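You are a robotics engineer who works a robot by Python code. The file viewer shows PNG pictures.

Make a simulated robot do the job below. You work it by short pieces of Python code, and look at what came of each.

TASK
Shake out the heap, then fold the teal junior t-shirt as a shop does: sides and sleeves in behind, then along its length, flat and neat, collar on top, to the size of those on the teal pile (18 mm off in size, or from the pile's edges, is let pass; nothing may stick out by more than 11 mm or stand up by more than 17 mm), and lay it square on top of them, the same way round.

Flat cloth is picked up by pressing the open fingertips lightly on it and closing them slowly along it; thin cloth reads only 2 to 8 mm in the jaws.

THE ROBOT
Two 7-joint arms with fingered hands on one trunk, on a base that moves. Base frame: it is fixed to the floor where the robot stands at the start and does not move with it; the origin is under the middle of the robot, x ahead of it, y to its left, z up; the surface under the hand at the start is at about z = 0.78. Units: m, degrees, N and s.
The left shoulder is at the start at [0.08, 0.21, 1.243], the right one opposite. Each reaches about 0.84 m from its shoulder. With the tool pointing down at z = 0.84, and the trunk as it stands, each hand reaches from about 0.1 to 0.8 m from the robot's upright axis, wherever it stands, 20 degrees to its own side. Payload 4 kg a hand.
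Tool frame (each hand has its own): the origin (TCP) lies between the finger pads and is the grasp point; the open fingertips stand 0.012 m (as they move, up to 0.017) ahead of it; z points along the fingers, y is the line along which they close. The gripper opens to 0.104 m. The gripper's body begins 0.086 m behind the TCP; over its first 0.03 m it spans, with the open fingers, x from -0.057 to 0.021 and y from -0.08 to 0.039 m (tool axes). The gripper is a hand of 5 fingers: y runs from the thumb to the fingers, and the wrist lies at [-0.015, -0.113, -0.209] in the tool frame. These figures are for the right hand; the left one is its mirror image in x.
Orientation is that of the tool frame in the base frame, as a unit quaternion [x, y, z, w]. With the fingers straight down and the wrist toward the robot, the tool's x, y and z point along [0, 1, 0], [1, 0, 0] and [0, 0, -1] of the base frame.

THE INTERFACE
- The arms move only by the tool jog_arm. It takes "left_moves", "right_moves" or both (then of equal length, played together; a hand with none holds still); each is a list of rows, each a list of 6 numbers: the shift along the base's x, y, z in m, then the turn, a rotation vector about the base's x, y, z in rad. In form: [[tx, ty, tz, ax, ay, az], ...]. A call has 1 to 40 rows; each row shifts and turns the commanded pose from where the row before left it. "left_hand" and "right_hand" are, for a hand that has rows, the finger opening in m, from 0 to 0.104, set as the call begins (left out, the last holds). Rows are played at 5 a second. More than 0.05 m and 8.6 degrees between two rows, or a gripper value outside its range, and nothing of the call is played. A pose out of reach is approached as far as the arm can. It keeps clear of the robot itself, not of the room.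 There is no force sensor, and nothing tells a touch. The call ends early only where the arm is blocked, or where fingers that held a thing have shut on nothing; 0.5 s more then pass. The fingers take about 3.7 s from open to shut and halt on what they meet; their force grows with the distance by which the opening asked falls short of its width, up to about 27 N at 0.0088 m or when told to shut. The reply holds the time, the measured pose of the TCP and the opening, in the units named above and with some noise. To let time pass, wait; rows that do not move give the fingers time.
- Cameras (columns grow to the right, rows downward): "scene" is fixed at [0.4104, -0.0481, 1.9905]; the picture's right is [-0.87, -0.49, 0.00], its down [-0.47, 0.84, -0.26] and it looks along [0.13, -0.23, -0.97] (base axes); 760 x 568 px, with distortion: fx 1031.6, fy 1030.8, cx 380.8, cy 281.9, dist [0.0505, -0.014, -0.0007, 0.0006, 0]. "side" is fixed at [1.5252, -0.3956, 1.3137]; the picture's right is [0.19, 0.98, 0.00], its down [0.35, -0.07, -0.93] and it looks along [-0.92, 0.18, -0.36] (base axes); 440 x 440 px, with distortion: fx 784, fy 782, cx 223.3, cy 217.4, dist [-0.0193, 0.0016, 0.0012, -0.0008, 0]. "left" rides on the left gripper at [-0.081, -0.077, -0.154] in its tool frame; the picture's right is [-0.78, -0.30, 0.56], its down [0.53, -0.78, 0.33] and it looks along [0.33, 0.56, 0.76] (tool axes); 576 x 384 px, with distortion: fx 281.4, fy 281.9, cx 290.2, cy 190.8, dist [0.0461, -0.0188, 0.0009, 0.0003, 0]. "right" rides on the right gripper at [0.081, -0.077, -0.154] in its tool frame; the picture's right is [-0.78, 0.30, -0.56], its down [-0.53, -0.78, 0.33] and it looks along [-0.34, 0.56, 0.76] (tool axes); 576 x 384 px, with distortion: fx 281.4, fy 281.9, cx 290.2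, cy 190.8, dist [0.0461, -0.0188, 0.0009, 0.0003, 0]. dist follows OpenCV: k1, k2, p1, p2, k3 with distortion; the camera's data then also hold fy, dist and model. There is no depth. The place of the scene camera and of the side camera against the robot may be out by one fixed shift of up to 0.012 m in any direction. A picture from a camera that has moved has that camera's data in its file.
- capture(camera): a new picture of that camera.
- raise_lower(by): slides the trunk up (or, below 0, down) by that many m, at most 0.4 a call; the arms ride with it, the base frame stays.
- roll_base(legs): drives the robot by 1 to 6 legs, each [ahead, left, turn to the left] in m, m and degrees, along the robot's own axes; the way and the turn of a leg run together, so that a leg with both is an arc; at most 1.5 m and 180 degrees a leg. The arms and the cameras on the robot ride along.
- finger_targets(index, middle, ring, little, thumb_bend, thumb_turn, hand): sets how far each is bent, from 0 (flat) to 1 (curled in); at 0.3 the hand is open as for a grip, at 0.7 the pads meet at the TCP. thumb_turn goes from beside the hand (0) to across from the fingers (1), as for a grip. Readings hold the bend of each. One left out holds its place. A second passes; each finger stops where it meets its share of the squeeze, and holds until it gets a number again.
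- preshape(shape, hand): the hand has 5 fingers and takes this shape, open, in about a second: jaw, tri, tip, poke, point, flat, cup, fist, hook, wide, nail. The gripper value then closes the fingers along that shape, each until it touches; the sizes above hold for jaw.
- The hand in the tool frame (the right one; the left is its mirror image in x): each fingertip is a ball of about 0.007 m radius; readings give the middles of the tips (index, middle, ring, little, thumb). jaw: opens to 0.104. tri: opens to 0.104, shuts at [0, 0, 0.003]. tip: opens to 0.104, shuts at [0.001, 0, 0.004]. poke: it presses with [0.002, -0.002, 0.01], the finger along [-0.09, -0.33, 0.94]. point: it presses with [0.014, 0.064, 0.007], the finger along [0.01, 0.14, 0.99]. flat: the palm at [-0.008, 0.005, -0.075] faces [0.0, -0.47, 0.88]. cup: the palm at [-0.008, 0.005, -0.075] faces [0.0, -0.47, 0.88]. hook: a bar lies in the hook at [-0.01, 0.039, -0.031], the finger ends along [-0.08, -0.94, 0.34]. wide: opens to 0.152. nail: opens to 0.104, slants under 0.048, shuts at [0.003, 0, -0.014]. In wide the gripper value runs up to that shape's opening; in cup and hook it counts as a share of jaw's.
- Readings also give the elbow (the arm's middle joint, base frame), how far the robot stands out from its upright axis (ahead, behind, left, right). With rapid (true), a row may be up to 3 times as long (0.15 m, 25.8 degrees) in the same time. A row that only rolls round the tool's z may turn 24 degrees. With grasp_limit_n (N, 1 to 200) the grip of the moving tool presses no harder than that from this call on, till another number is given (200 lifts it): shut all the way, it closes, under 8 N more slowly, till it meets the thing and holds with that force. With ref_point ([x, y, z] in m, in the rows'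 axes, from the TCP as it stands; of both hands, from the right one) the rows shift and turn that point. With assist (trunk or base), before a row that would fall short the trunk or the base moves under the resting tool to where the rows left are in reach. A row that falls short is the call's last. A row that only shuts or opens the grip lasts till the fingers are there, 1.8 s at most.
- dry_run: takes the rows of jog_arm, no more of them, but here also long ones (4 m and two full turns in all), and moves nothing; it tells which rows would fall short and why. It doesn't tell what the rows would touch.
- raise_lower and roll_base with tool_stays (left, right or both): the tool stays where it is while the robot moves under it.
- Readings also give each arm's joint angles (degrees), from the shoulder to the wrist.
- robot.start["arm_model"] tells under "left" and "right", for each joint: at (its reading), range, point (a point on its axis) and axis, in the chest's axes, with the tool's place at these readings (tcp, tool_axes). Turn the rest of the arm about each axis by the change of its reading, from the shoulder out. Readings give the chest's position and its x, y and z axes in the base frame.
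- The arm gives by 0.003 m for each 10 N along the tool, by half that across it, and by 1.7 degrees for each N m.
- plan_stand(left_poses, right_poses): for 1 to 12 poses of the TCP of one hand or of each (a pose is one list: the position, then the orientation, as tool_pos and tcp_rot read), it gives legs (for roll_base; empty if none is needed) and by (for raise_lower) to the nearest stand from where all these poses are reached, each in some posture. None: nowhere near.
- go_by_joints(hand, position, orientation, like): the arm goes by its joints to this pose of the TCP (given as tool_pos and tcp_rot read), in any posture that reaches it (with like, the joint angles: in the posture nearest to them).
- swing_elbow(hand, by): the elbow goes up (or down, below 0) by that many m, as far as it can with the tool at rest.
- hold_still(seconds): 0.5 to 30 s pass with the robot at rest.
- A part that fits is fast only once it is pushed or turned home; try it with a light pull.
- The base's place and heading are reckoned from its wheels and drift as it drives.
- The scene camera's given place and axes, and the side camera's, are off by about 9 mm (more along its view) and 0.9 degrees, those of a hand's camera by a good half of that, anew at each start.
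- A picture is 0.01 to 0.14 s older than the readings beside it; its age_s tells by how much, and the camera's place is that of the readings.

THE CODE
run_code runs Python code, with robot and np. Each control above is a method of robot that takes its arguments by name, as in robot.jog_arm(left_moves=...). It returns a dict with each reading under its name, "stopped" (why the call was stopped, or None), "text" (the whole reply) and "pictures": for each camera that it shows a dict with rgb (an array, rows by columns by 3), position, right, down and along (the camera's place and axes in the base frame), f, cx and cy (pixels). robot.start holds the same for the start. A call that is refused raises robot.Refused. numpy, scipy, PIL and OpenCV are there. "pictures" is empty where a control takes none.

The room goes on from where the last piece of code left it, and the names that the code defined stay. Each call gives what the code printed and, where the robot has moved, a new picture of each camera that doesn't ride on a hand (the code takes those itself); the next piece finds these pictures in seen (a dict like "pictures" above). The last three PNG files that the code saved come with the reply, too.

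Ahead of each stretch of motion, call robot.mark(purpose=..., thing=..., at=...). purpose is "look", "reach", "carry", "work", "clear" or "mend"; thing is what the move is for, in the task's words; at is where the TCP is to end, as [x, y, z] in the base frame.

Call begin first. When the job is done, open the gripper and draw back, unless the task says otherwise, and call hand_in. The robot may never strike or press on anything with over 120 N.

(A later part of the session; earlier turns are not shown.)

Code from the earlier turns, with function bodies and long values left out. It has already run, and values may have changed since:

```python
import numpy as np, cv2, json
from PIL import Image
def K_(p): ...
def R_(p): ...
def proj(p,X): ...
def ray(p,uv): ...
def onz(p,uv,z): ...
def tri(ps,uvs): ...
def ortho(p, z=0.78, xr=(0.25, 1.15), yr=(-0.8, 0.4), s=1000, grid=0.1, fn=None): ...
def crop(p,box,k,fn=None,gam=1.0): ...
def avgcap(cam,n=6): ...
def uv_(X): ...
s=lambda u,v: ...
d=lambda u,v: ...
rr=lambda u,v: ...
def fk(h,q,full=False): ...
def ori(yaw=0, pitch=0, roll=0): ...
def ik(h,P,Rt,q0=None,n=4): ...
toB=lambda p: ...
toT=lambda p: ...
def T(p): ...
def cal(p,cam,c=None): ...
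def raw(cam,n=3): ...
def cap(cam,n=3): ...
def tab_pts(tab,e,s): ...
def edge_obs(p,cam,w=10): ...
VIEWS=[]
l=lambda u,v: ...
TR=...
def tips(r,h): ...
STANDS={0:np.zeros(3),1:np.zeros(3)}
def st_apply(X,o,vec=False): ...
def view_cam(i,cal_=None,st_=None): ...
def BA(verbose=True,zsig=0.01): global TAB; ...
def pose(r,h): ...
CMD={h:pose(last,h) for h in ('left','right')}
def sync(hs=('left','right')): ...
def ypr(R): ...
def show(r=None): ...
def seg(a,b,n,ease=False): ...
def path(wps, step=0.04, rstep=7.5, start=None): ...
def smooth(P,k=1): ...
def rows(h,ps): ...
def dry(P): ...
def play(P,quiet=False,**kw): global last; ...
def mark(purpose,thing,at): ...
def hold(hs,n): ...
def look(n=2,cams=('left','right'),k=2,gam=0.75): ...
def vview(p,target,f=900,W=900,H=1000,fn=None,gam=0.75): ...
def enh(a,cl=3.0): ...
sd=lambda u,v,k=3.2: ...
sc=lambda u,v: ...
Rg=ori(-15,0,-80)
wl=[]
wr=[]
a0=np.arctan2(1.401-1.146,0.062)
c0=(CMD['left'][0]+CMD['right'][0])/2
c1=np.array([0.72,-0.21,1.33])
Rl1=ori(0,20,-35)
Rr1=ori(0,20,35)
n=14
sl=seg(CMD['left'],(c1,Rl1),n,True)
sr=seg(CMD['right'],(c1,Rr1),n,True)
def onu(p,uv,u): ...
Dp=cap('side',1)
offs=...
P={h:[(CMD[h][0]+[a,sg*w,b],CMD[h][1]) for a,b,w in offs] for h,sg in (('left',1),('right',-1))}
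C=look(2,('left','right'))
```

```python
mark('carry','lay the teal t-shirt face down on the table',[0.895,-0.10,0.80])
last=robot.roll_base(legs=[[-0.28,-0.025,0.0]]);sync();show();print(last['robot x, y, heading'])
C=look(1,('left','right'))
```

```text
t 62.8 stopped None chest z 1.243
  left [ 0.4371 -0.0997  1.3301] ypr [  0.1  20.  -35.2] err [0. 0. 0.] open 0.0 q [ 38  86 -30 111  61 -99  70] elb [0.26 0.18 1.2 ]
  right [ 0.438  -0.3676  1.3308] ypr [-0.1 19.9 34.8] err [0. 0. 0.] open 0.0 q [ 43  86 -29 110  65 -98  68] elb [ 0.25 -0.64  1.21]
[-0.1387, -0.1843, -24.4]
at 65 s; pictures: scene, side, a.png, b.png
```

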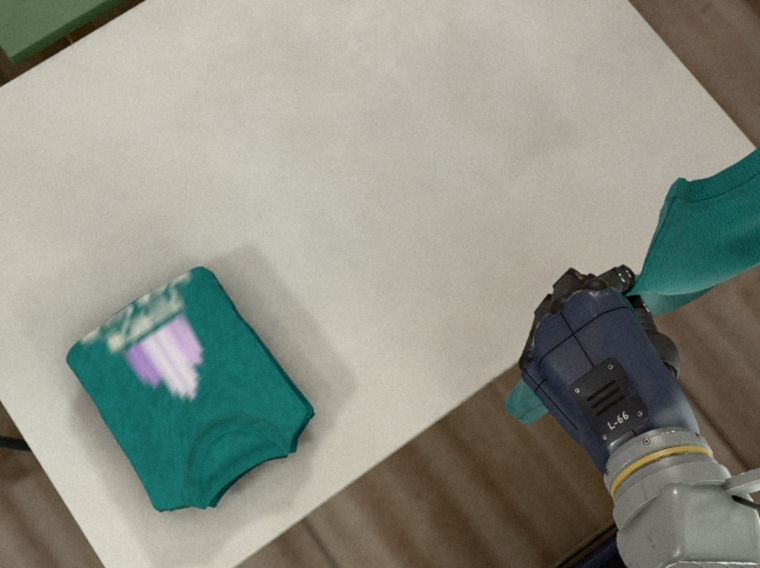

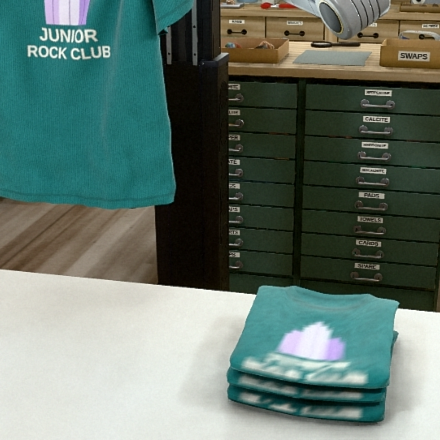

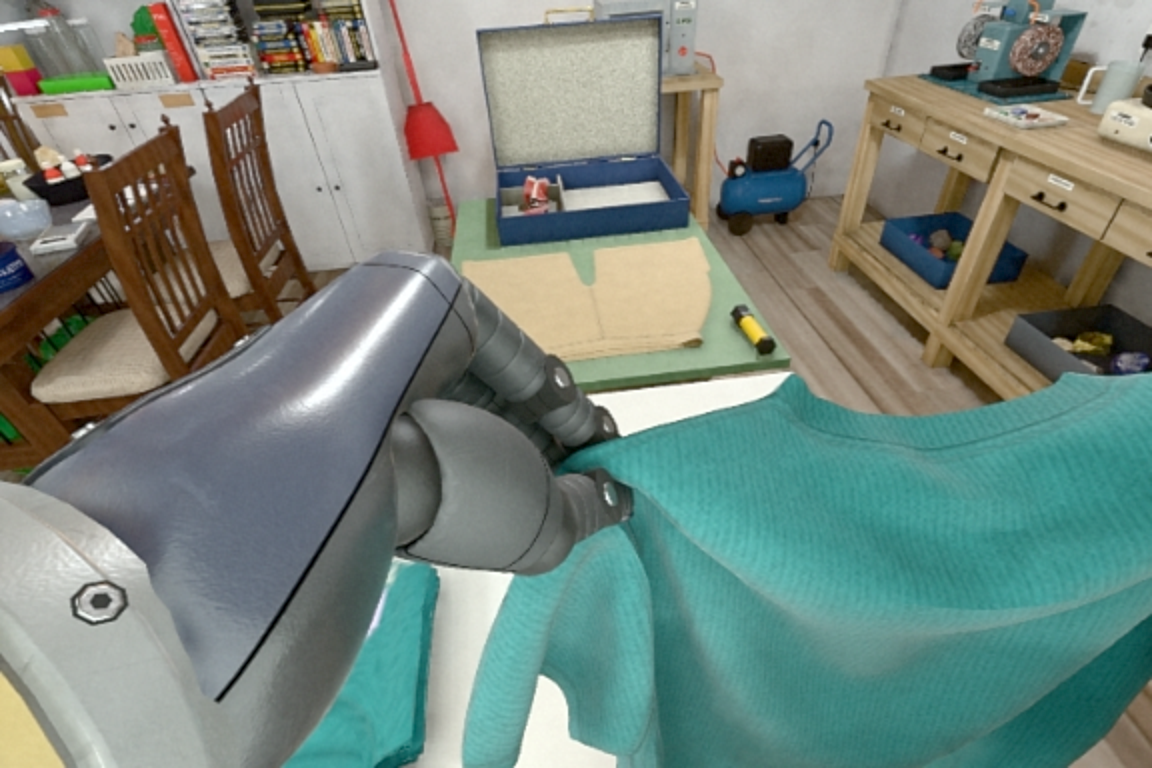

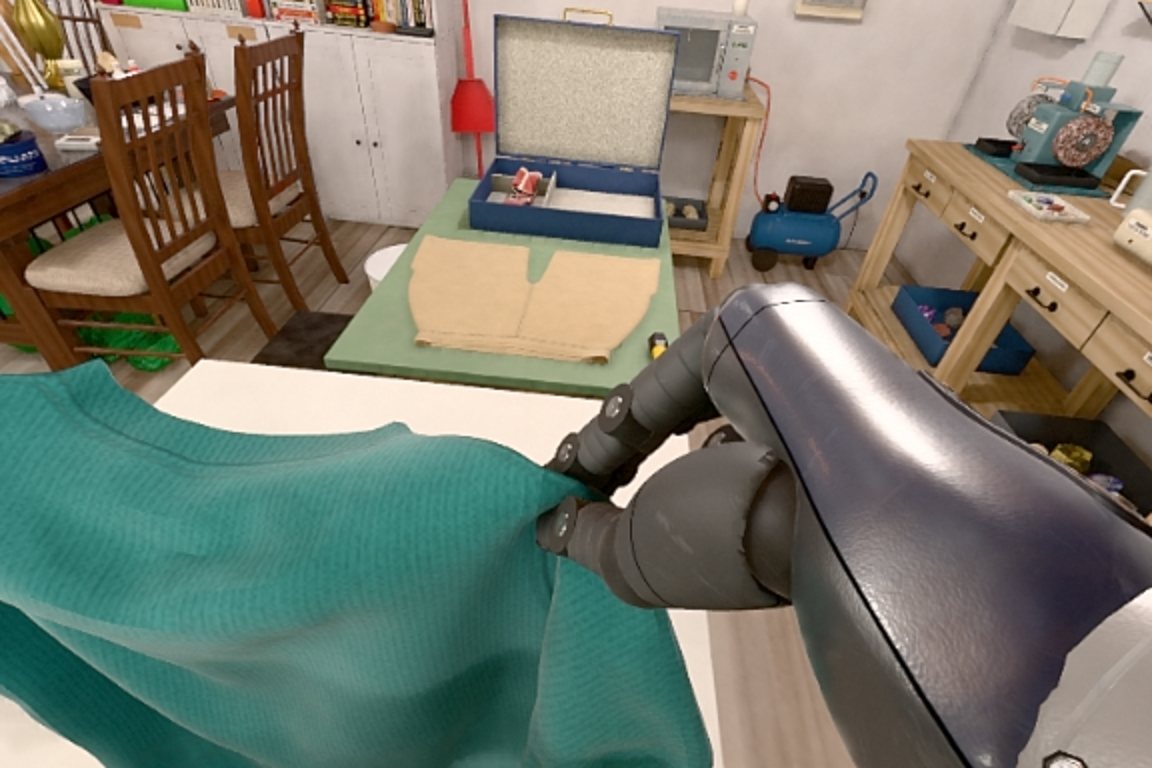

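```python
SE=cap('scene',2)
def both(u,z,w,pitch=0,roll=30,yaw=0,vc=-0.234):
    return ([u,vc+w,z],ori(-yaw,pitch,-roll)),([u,vc-w,z],ori(yaw,pitch,roll))
def path2(lst,**kw): return path({'left':[a for a,b in lst],'right':[b for a,b in lst]},**kw)
P=smooth(path2([both(0.425,1.20,0.136,12,35),both(0.43,1.03,0.138,5,32),both(0.52,0.99,0.138,0,30)],step=0.028),2)
play(P)
C=look(1,('left','right'))
```

```text
t 70.4 stopped None chest z 1.2425
  left [ 0.5213 -0.0959  0.99  ] ypr [ -0.2   0.  -29.8] err [1.3 0.1 0. ] open 0.0 q [ 43  45 -56  93  48 -70  33] elb [0.17 0.14 1.02]
  right [ 0.521  -0.372   0.9897] ypr [-0.1  0.1 30.2] err [ 1.   0.  -0.3] open 0.0 q [ 47  44 -56  93  50 -70  31] elb [ 0.16 -0.59  1.02]
at 72 s; pictures: scene, side, a.png, b.png
```

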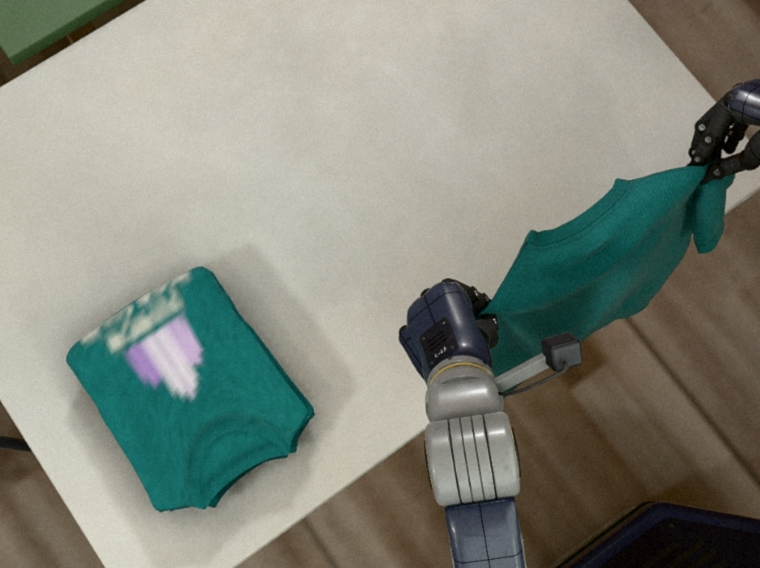

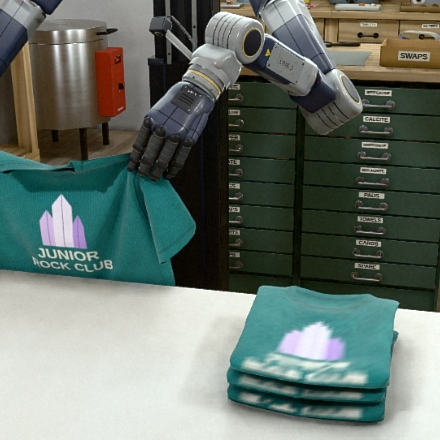

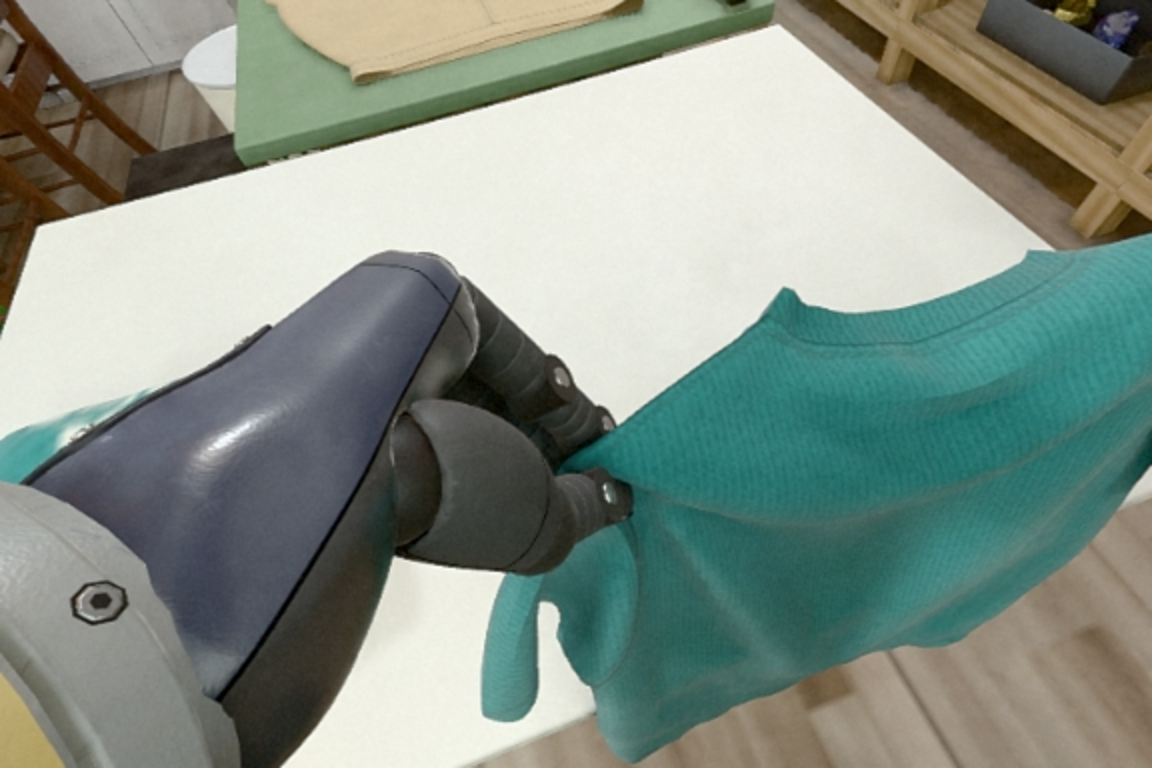

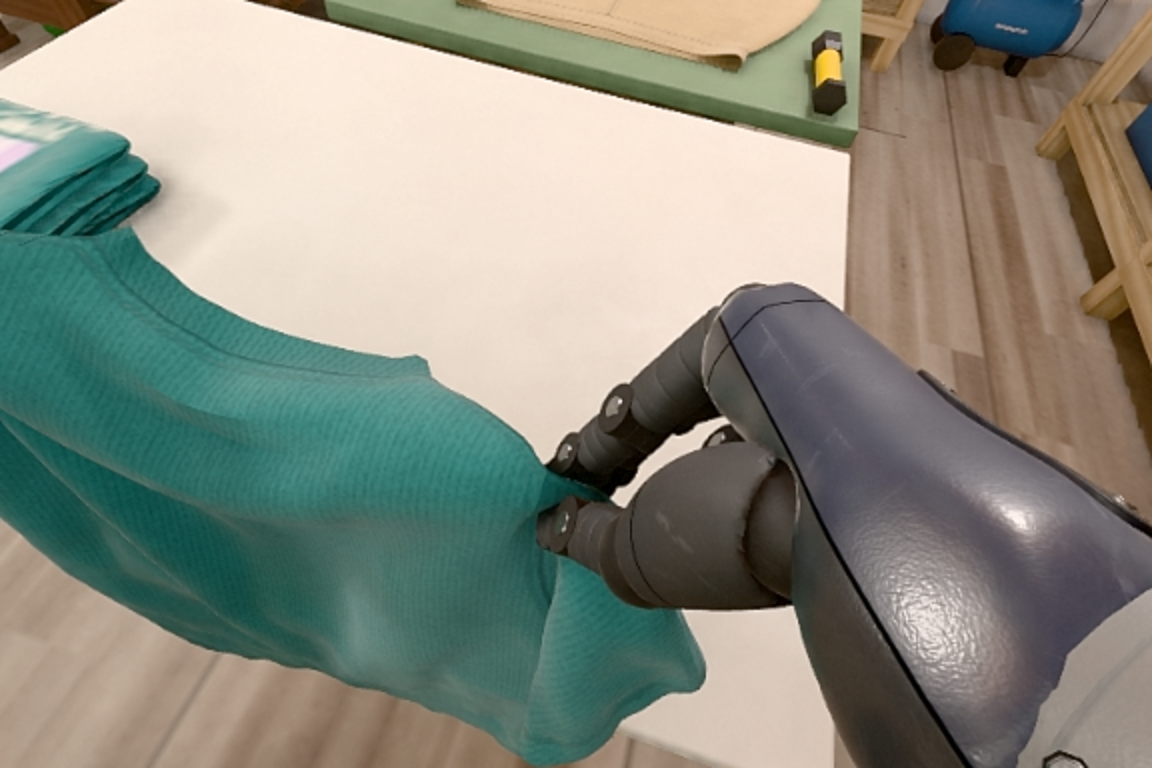

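```python
last=robot.roll_base(legs=[[0.26,0.0,0.0]]);sync();show();print(toT(list(last['robot x, y, heading'][:2])+[0]),last['robot x, y, heading'])
C=look(1,('left','right'))
ortho(cap('scene',2),xr=(0.35,1.05),yr=(-0.6,0.15),s=1300,fn='c.png');
```

```text
t 75.5 stopped None chest z 1.2425
  left [ 0.7834 -0.0929  0.9895] ypr [ -0.2   0.1 -29.9] err [0. 0. 0.] open 0.0 q [ 43  45 -56  93  48 -70  34] elb [0.43 0.14 1.02]
  right [ 0.7831 -0.369   0.9895] ypr [-0.   0.3 30.2] err [0. 0. 0.] open 0.0 q [ 47  44 -56  93  50 -70  31] elb [ 0.42 -0.59  1.02]
[ 0.21463968 -0.22154654  0.        ] [0.1009, -0.2915, -24.4]
at 77 s; pictures: scene, side, a.png, b.png, c.png
```

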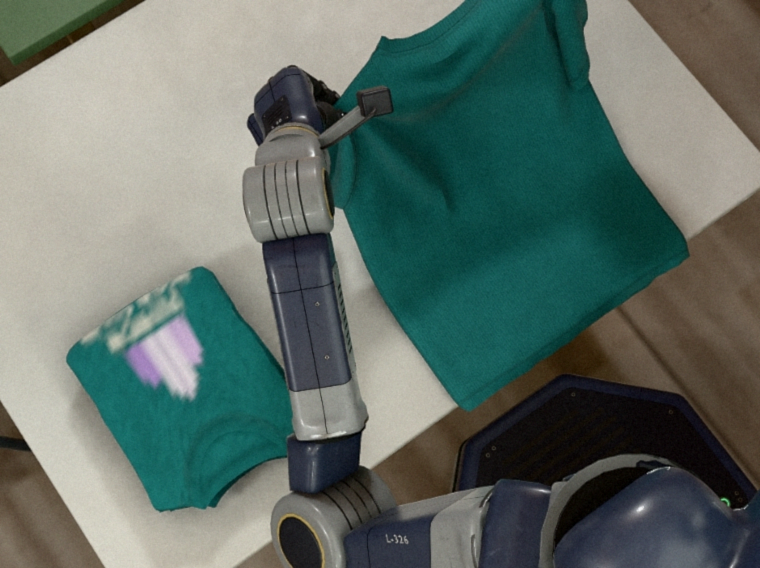

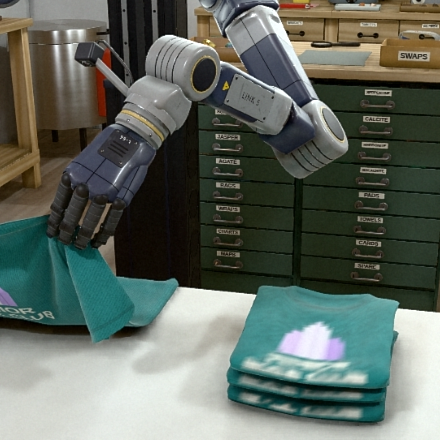

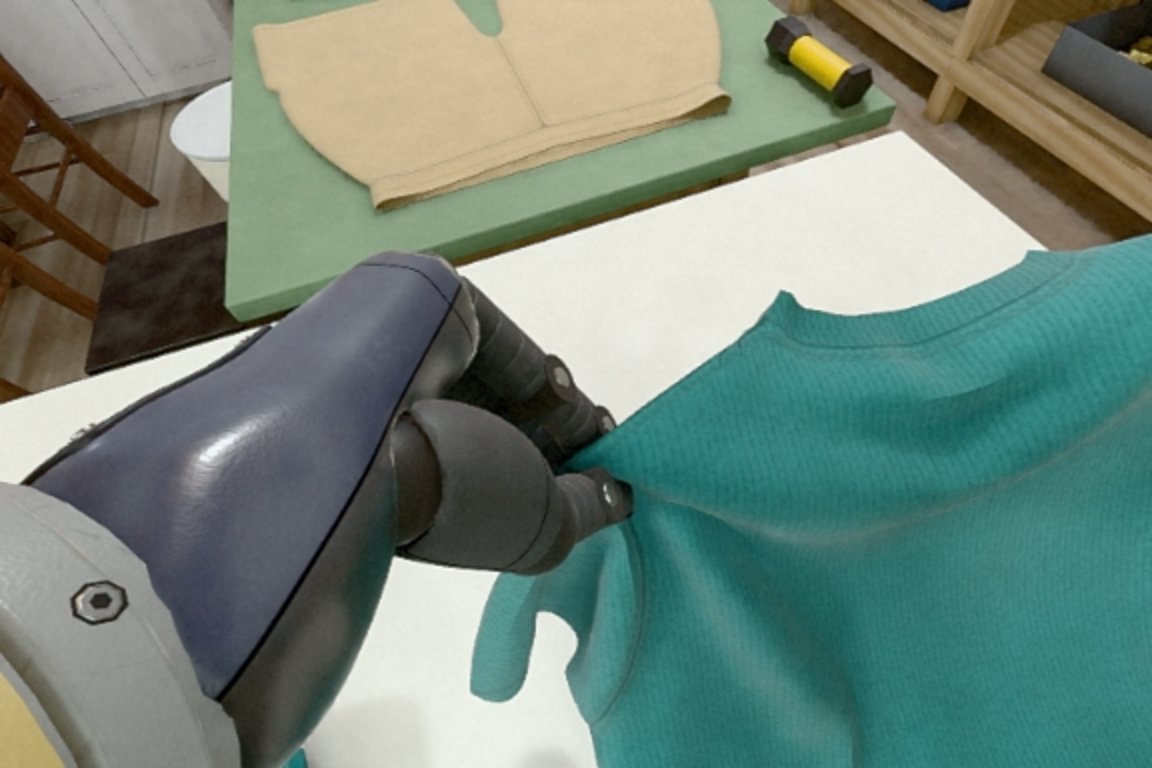

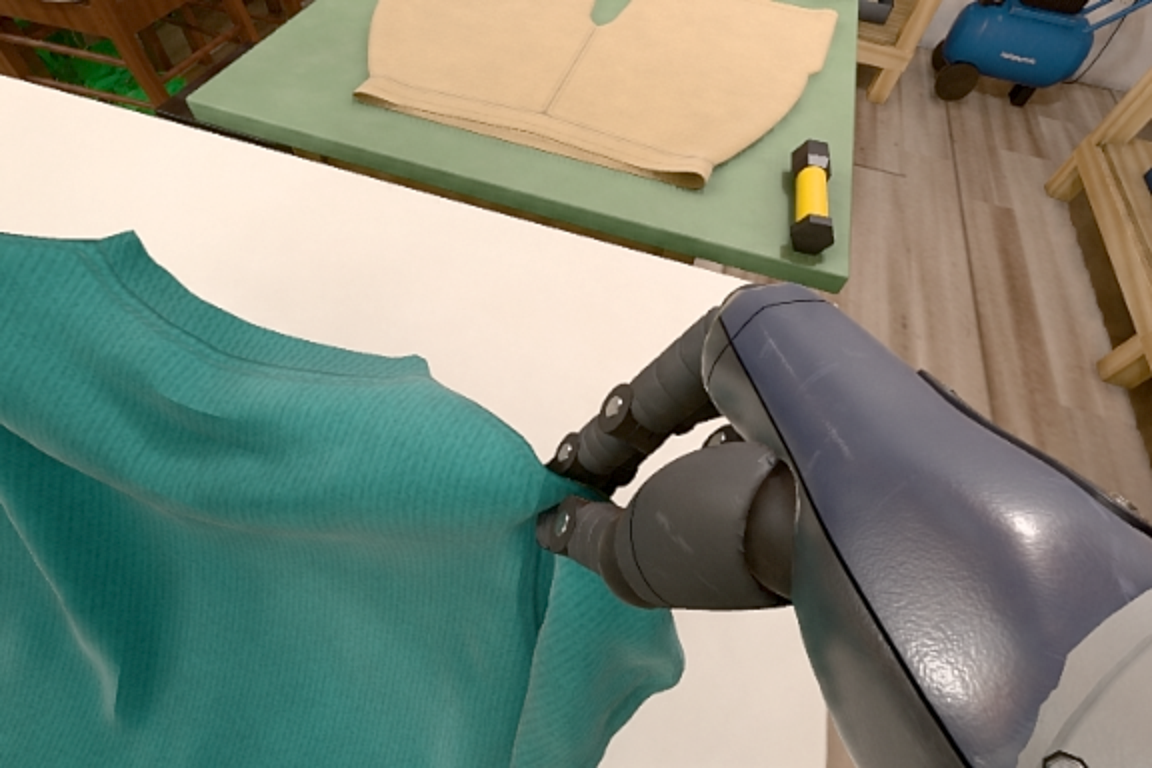

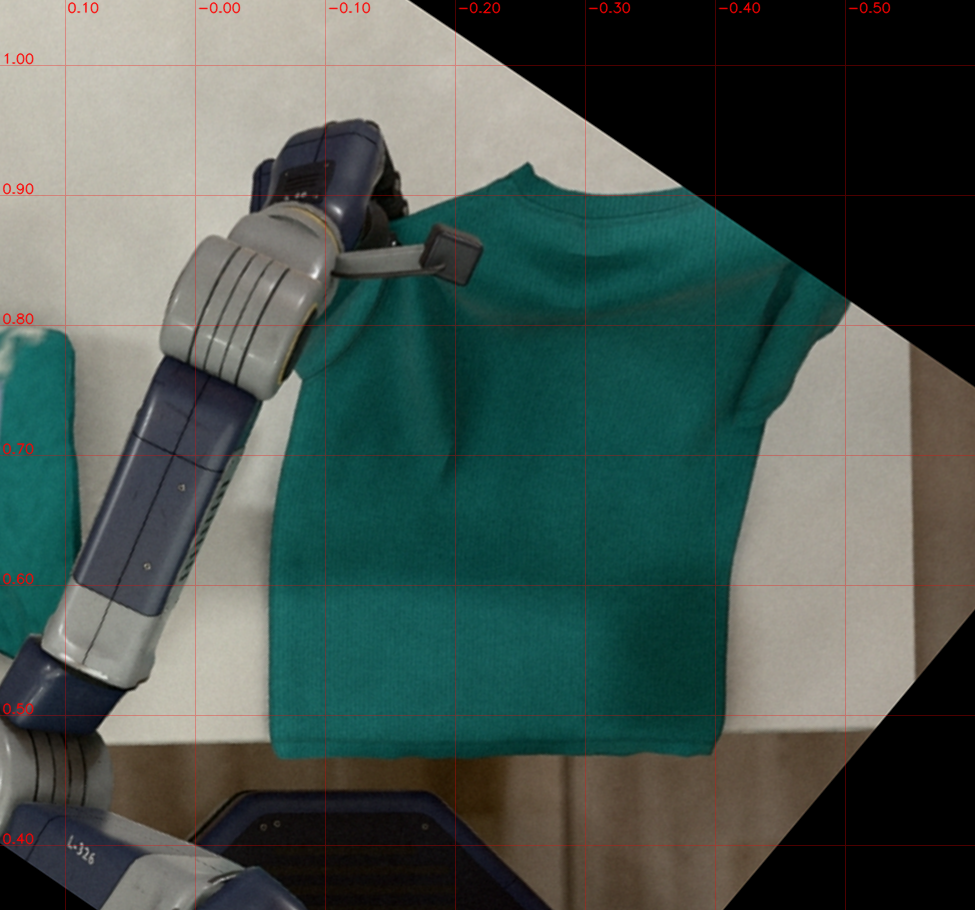

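```python
vc=-0.231
P=smooth(path2([both(0.822,0.92,0.138,-3,28,vc=vc),both(0.862,0.855,0.138,-6,25,vc=vc),both(0.895,0.806,0.138,-8,22,vc=vc)],step=[0.02,0.015,0.012]),1)
play(P)
C=look(2,('left','right'))
ortho(cap('scene',2),xr=(0.35,1.05),yr=(-0.6,0.15),s=1300,fn='c.png');
```

```text
t 80.5 stopped None chest z 1.2425
  left [ 0.8949 -0.0932  0.8059] ypr [ -0.3  -7.8 -22.1] err [-0.1 -0.2 -0.1] open 0.0 q [ 14  55 -51  31  62 -45   4] elb [0.52 0.07 1.06]
  right [ 0.8953 -0.3692  0.8066] ypr [-0.2 -7.9 21.8] err [ 0.3 -0.2  0.6] open 0.0 q [ 19  55 -52  33  62 -46   4] elb [ 0.52 -0.52  1.06]
at 81 s; pictures: scene, side, a.png, b.png, c.png
```

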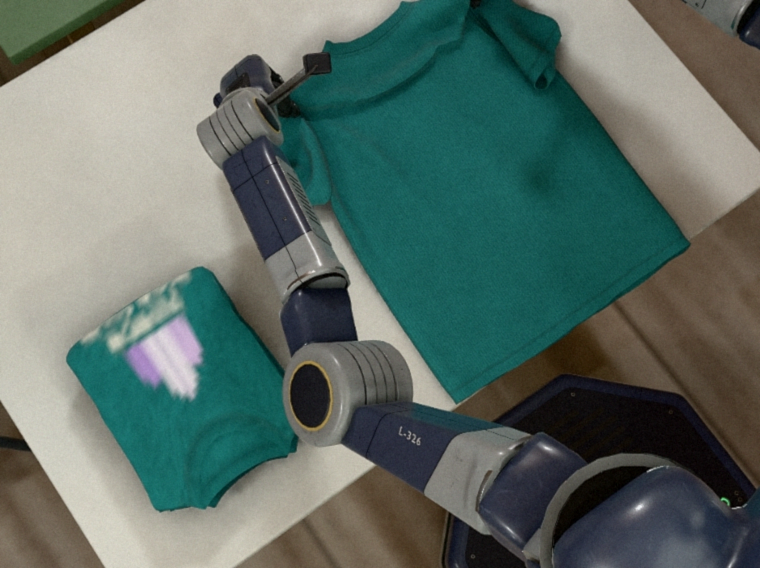

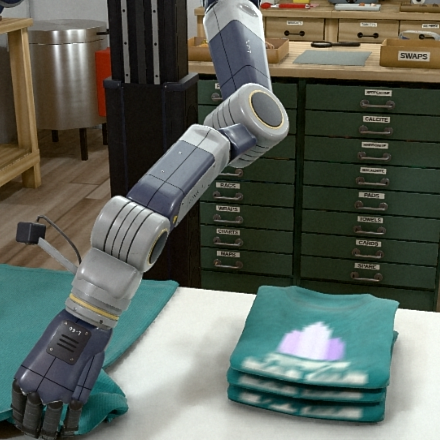

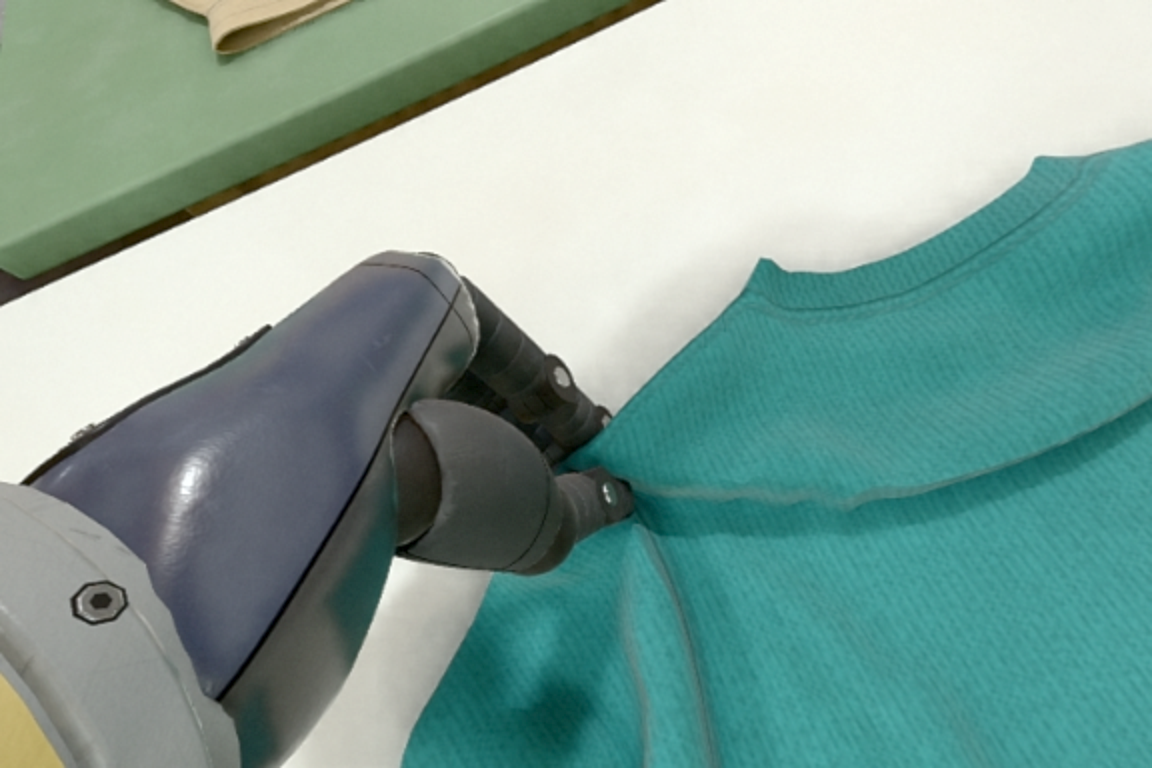

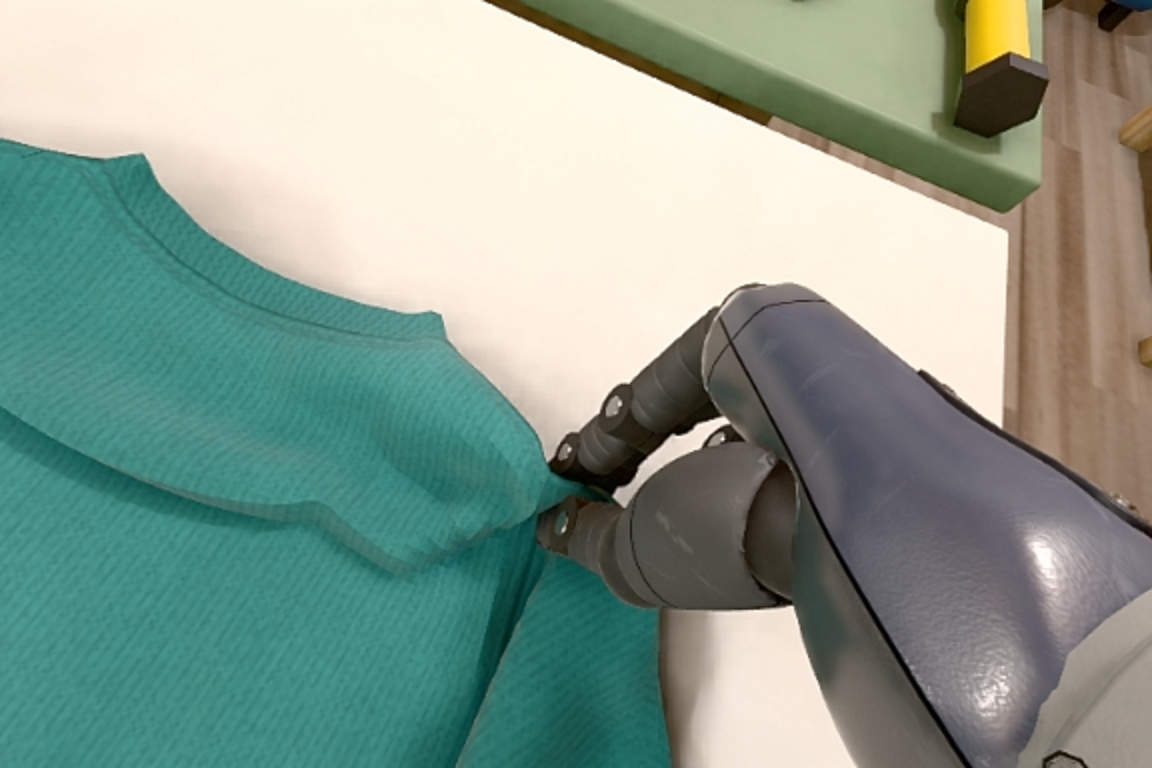

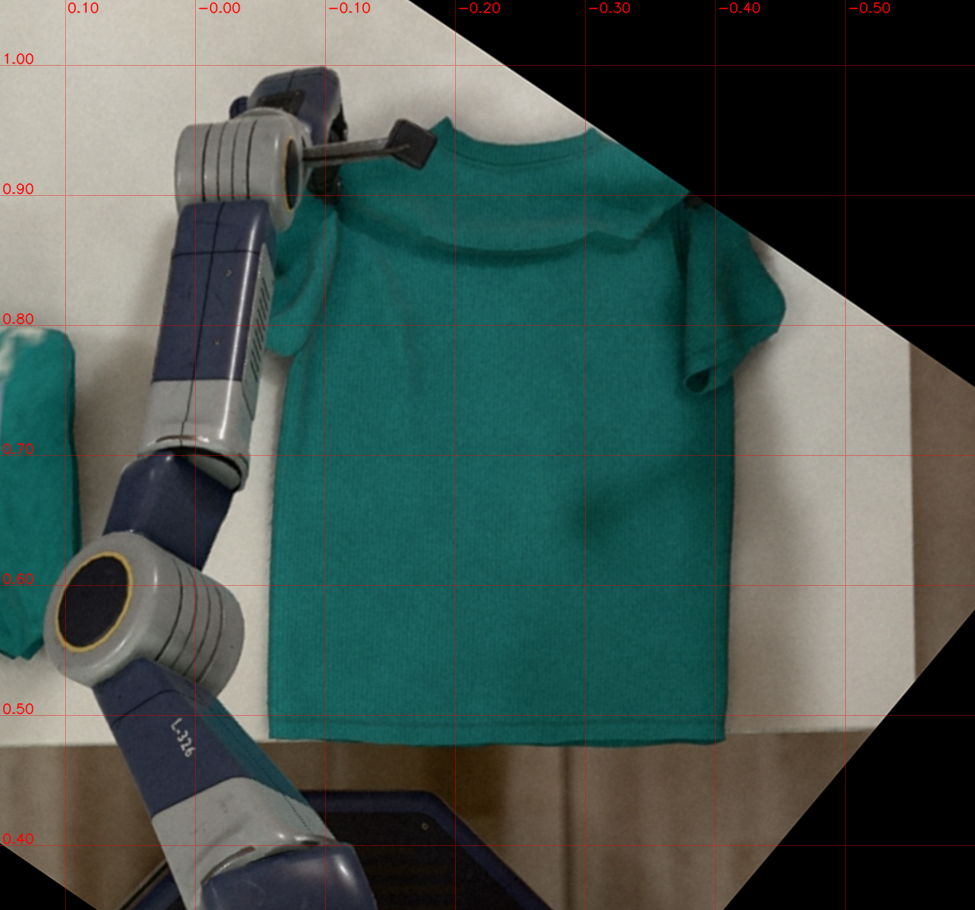

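```python
mark('clear','teal t-shirt shoulders',[0.80,0.0,1.0])
H=hold(['left','right'],4)
P=path2([both(0.895,0.84,0.146,-4,22,vc=vc),both(0.76,1.0,0.21,5,20,25,vc=vc)],step=[0.012,0.03])
P=smooth({h:H[h]+P[h] for h in P})
play(P,left_hand=0.045,right_hand=0.045)
C=look(3,('left','right'))
Sp=cap('scene',3);ortho(Sp,xr=(0.35,1.05),yr=(-0.6,0.15),s=1300,fn='c.png');
```

```text
t 85.7 stopped None chest z 1.2433
  left [ 0.7592 -0.0208  0.9999] ypr [-25.    5.2 -20. ] err [-0.8  0.2 -0.1] open 0.0456 q [ 52  50 -55  88  69 -76  -3] elb [0.41 0.18 1.04]
  right [ 0.7595 -0.4409  1.    ] ypr [24.9  4.9 19.9] err [-0.5  0.1  0. ] open 0.0445 q [ 56  51 -55  87  70 -77  -6] elb [ 0.41 -0.63  1.04]
at 86 s; pictures: scene, side, a.png, b.png, c.png
```

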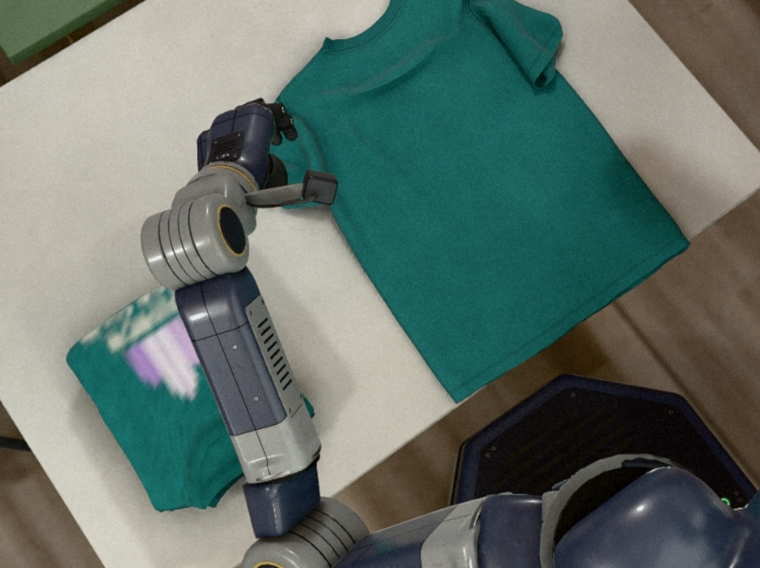

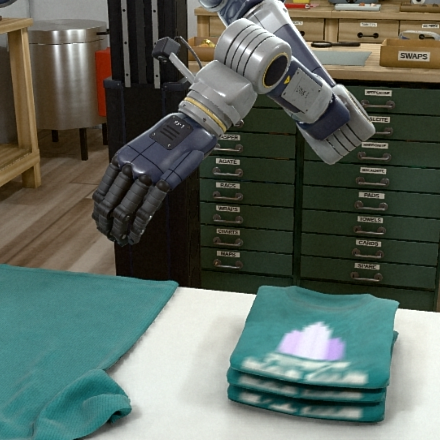

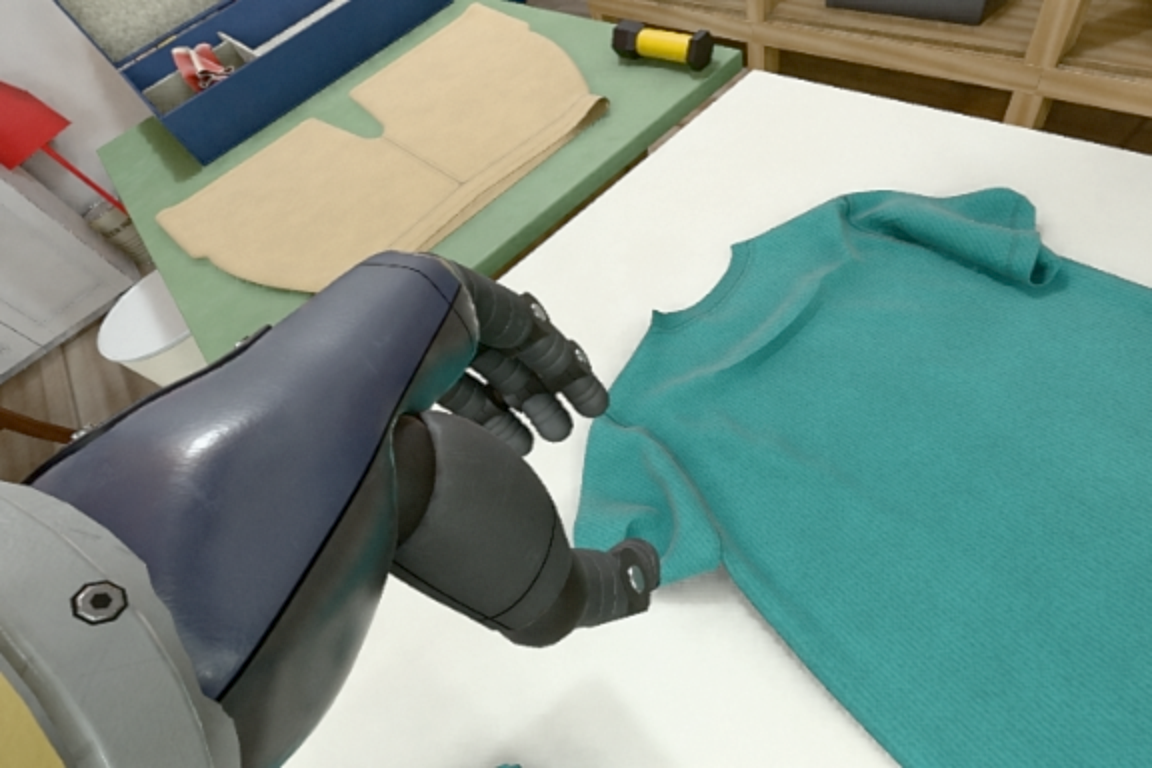

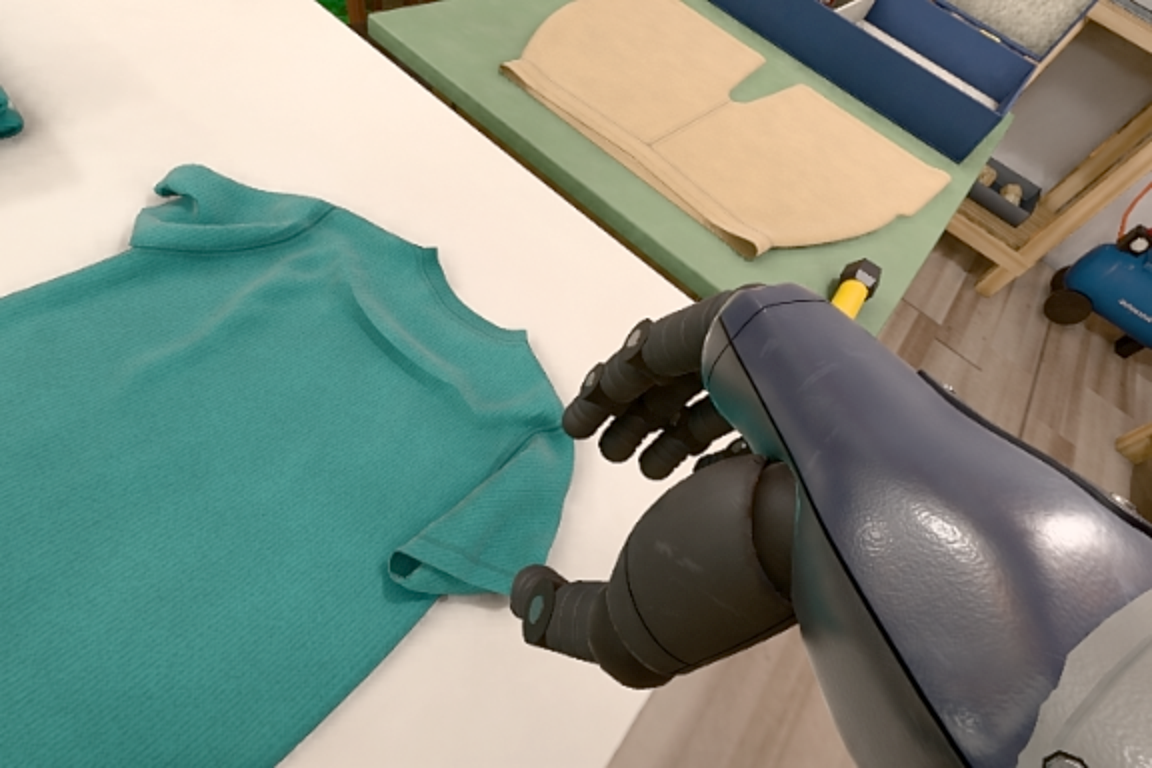

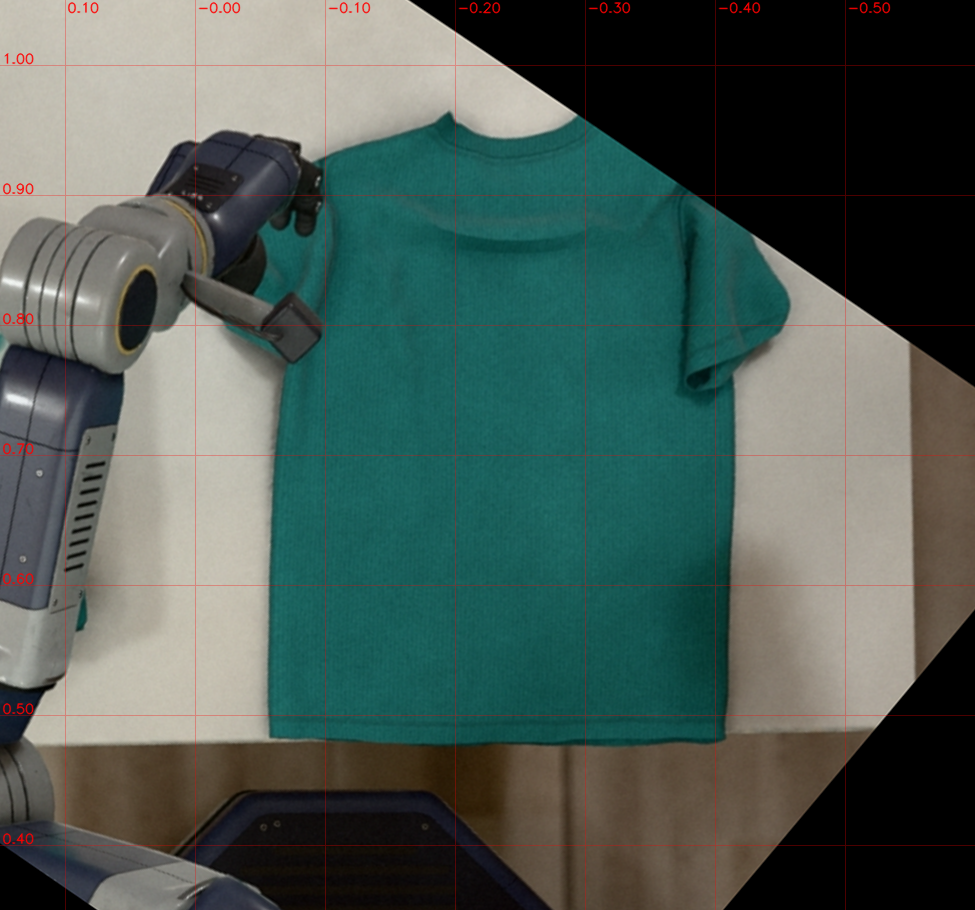

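```python
def addview(p,cam,st,w=7):
    VIEWS.append([p['raw'],cam,st,edge_obs(p['raw'],cam,w) if st>=0 else []]);print(len(VIEWS)-1,cam,np.bincount([e for e,_ in VIEWS[-1][3]],minlength=4));return len(VIEWS)-1
STANDS[2]=np.zeros(3);CUR=2
iL=addview(C['left'],'left',2);iR=addview(C['right'],'right',2);iS=addview(Sp,'scene',-1)
h2=lambda u,v:(u/2-.25,v/2-.25)
def o2px(p,u,v,xr=(0.35,1.05),yr=(-0.6,0.15),s=1300,z=0.78): return tuple(proj(p,[xr[1]-v/s,yr[1]-u/s,z])[0])
TR.append([(iL,h2(653,310)),(iR,h2(437,248)),(iS,o2px(Sp,450,112))])
TR.append([(iL,h2(749,240)),(iR,h2(526,330))][:0]+[(iL,h2(732,245)),(iR,h2(526,330))])
TR.append([(iL,h2(1031,283)),(iR,h2(392,553)),(iS,o2px(Sp,686,381))])
BA()
C={k:cal(C[k]['raw'],k)|{'raw':C[k]['raw']} for k in C};Sp=cal(Sp['raw'],'scene')|{'raw':Sp['raw']}
kw=dict(z=0.785,xr=(0.65,1.02),yr=(-0.55,0.07),s=1900,grid=0.05)
for p,fn in ((C['left'],'a.png'),(C['right'],'b.png'),(Sp,'c.png')):
    Image.fromarray(enh(ortho(p,**kw),1.5)).save(fn)
```

```text
7 left [ 0 27 35  0]
8 right [ 0 37  3  0]
9 scene [0 0 0 0]
[0.77, 0.97, 0.64, 0.8]
scene [ 0.1 10.3  6.7] [ 0.38  0.21 -1.77]
side [  9.2 -10.8 -10.7] [ 0.06 -0.45  0.08]
left [-7.2  2.8  0.9] [-0.01  0.3   0.  ]
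right [ 2.9 -4.   3.3] [-0.08 -0.22 -0.4 ]
tab [ 0.4768  1.1356 -0.5615  0.3651  0.0213  0.7788] st {0: array([-0.00101602,  0.00334686,  0.00798576]), 1: array([-0.00206765,  0.00344927,  0.00204321]), 2: array([0., 0., 0.])}
[[ 0.7533  0.01    0.7909]
 [ 0.6239 -0.1751  0.7956]
 [ 0.671  -0.1559  0.7867]
 [ 0.6443  0.1957  0.8359]
 [ 0.7353  0.1519  0.8377]
 [ 0.735   0.2321  0.8366]
 [ 0.5598  0.0911  0.8004]
 [ 0.5355  0.1327  0.8019]
 [ 0.5657  0.292   0.8361]
 [ 0.95   -0.1835  0.8037]
 [ 0.9589 -0.2895  0.7885]
 [ 0.752  -0.3663  0.7938]]
sd z 0.001106308934426345
at 86 s; pictures: a.png, b.png, c.png
```

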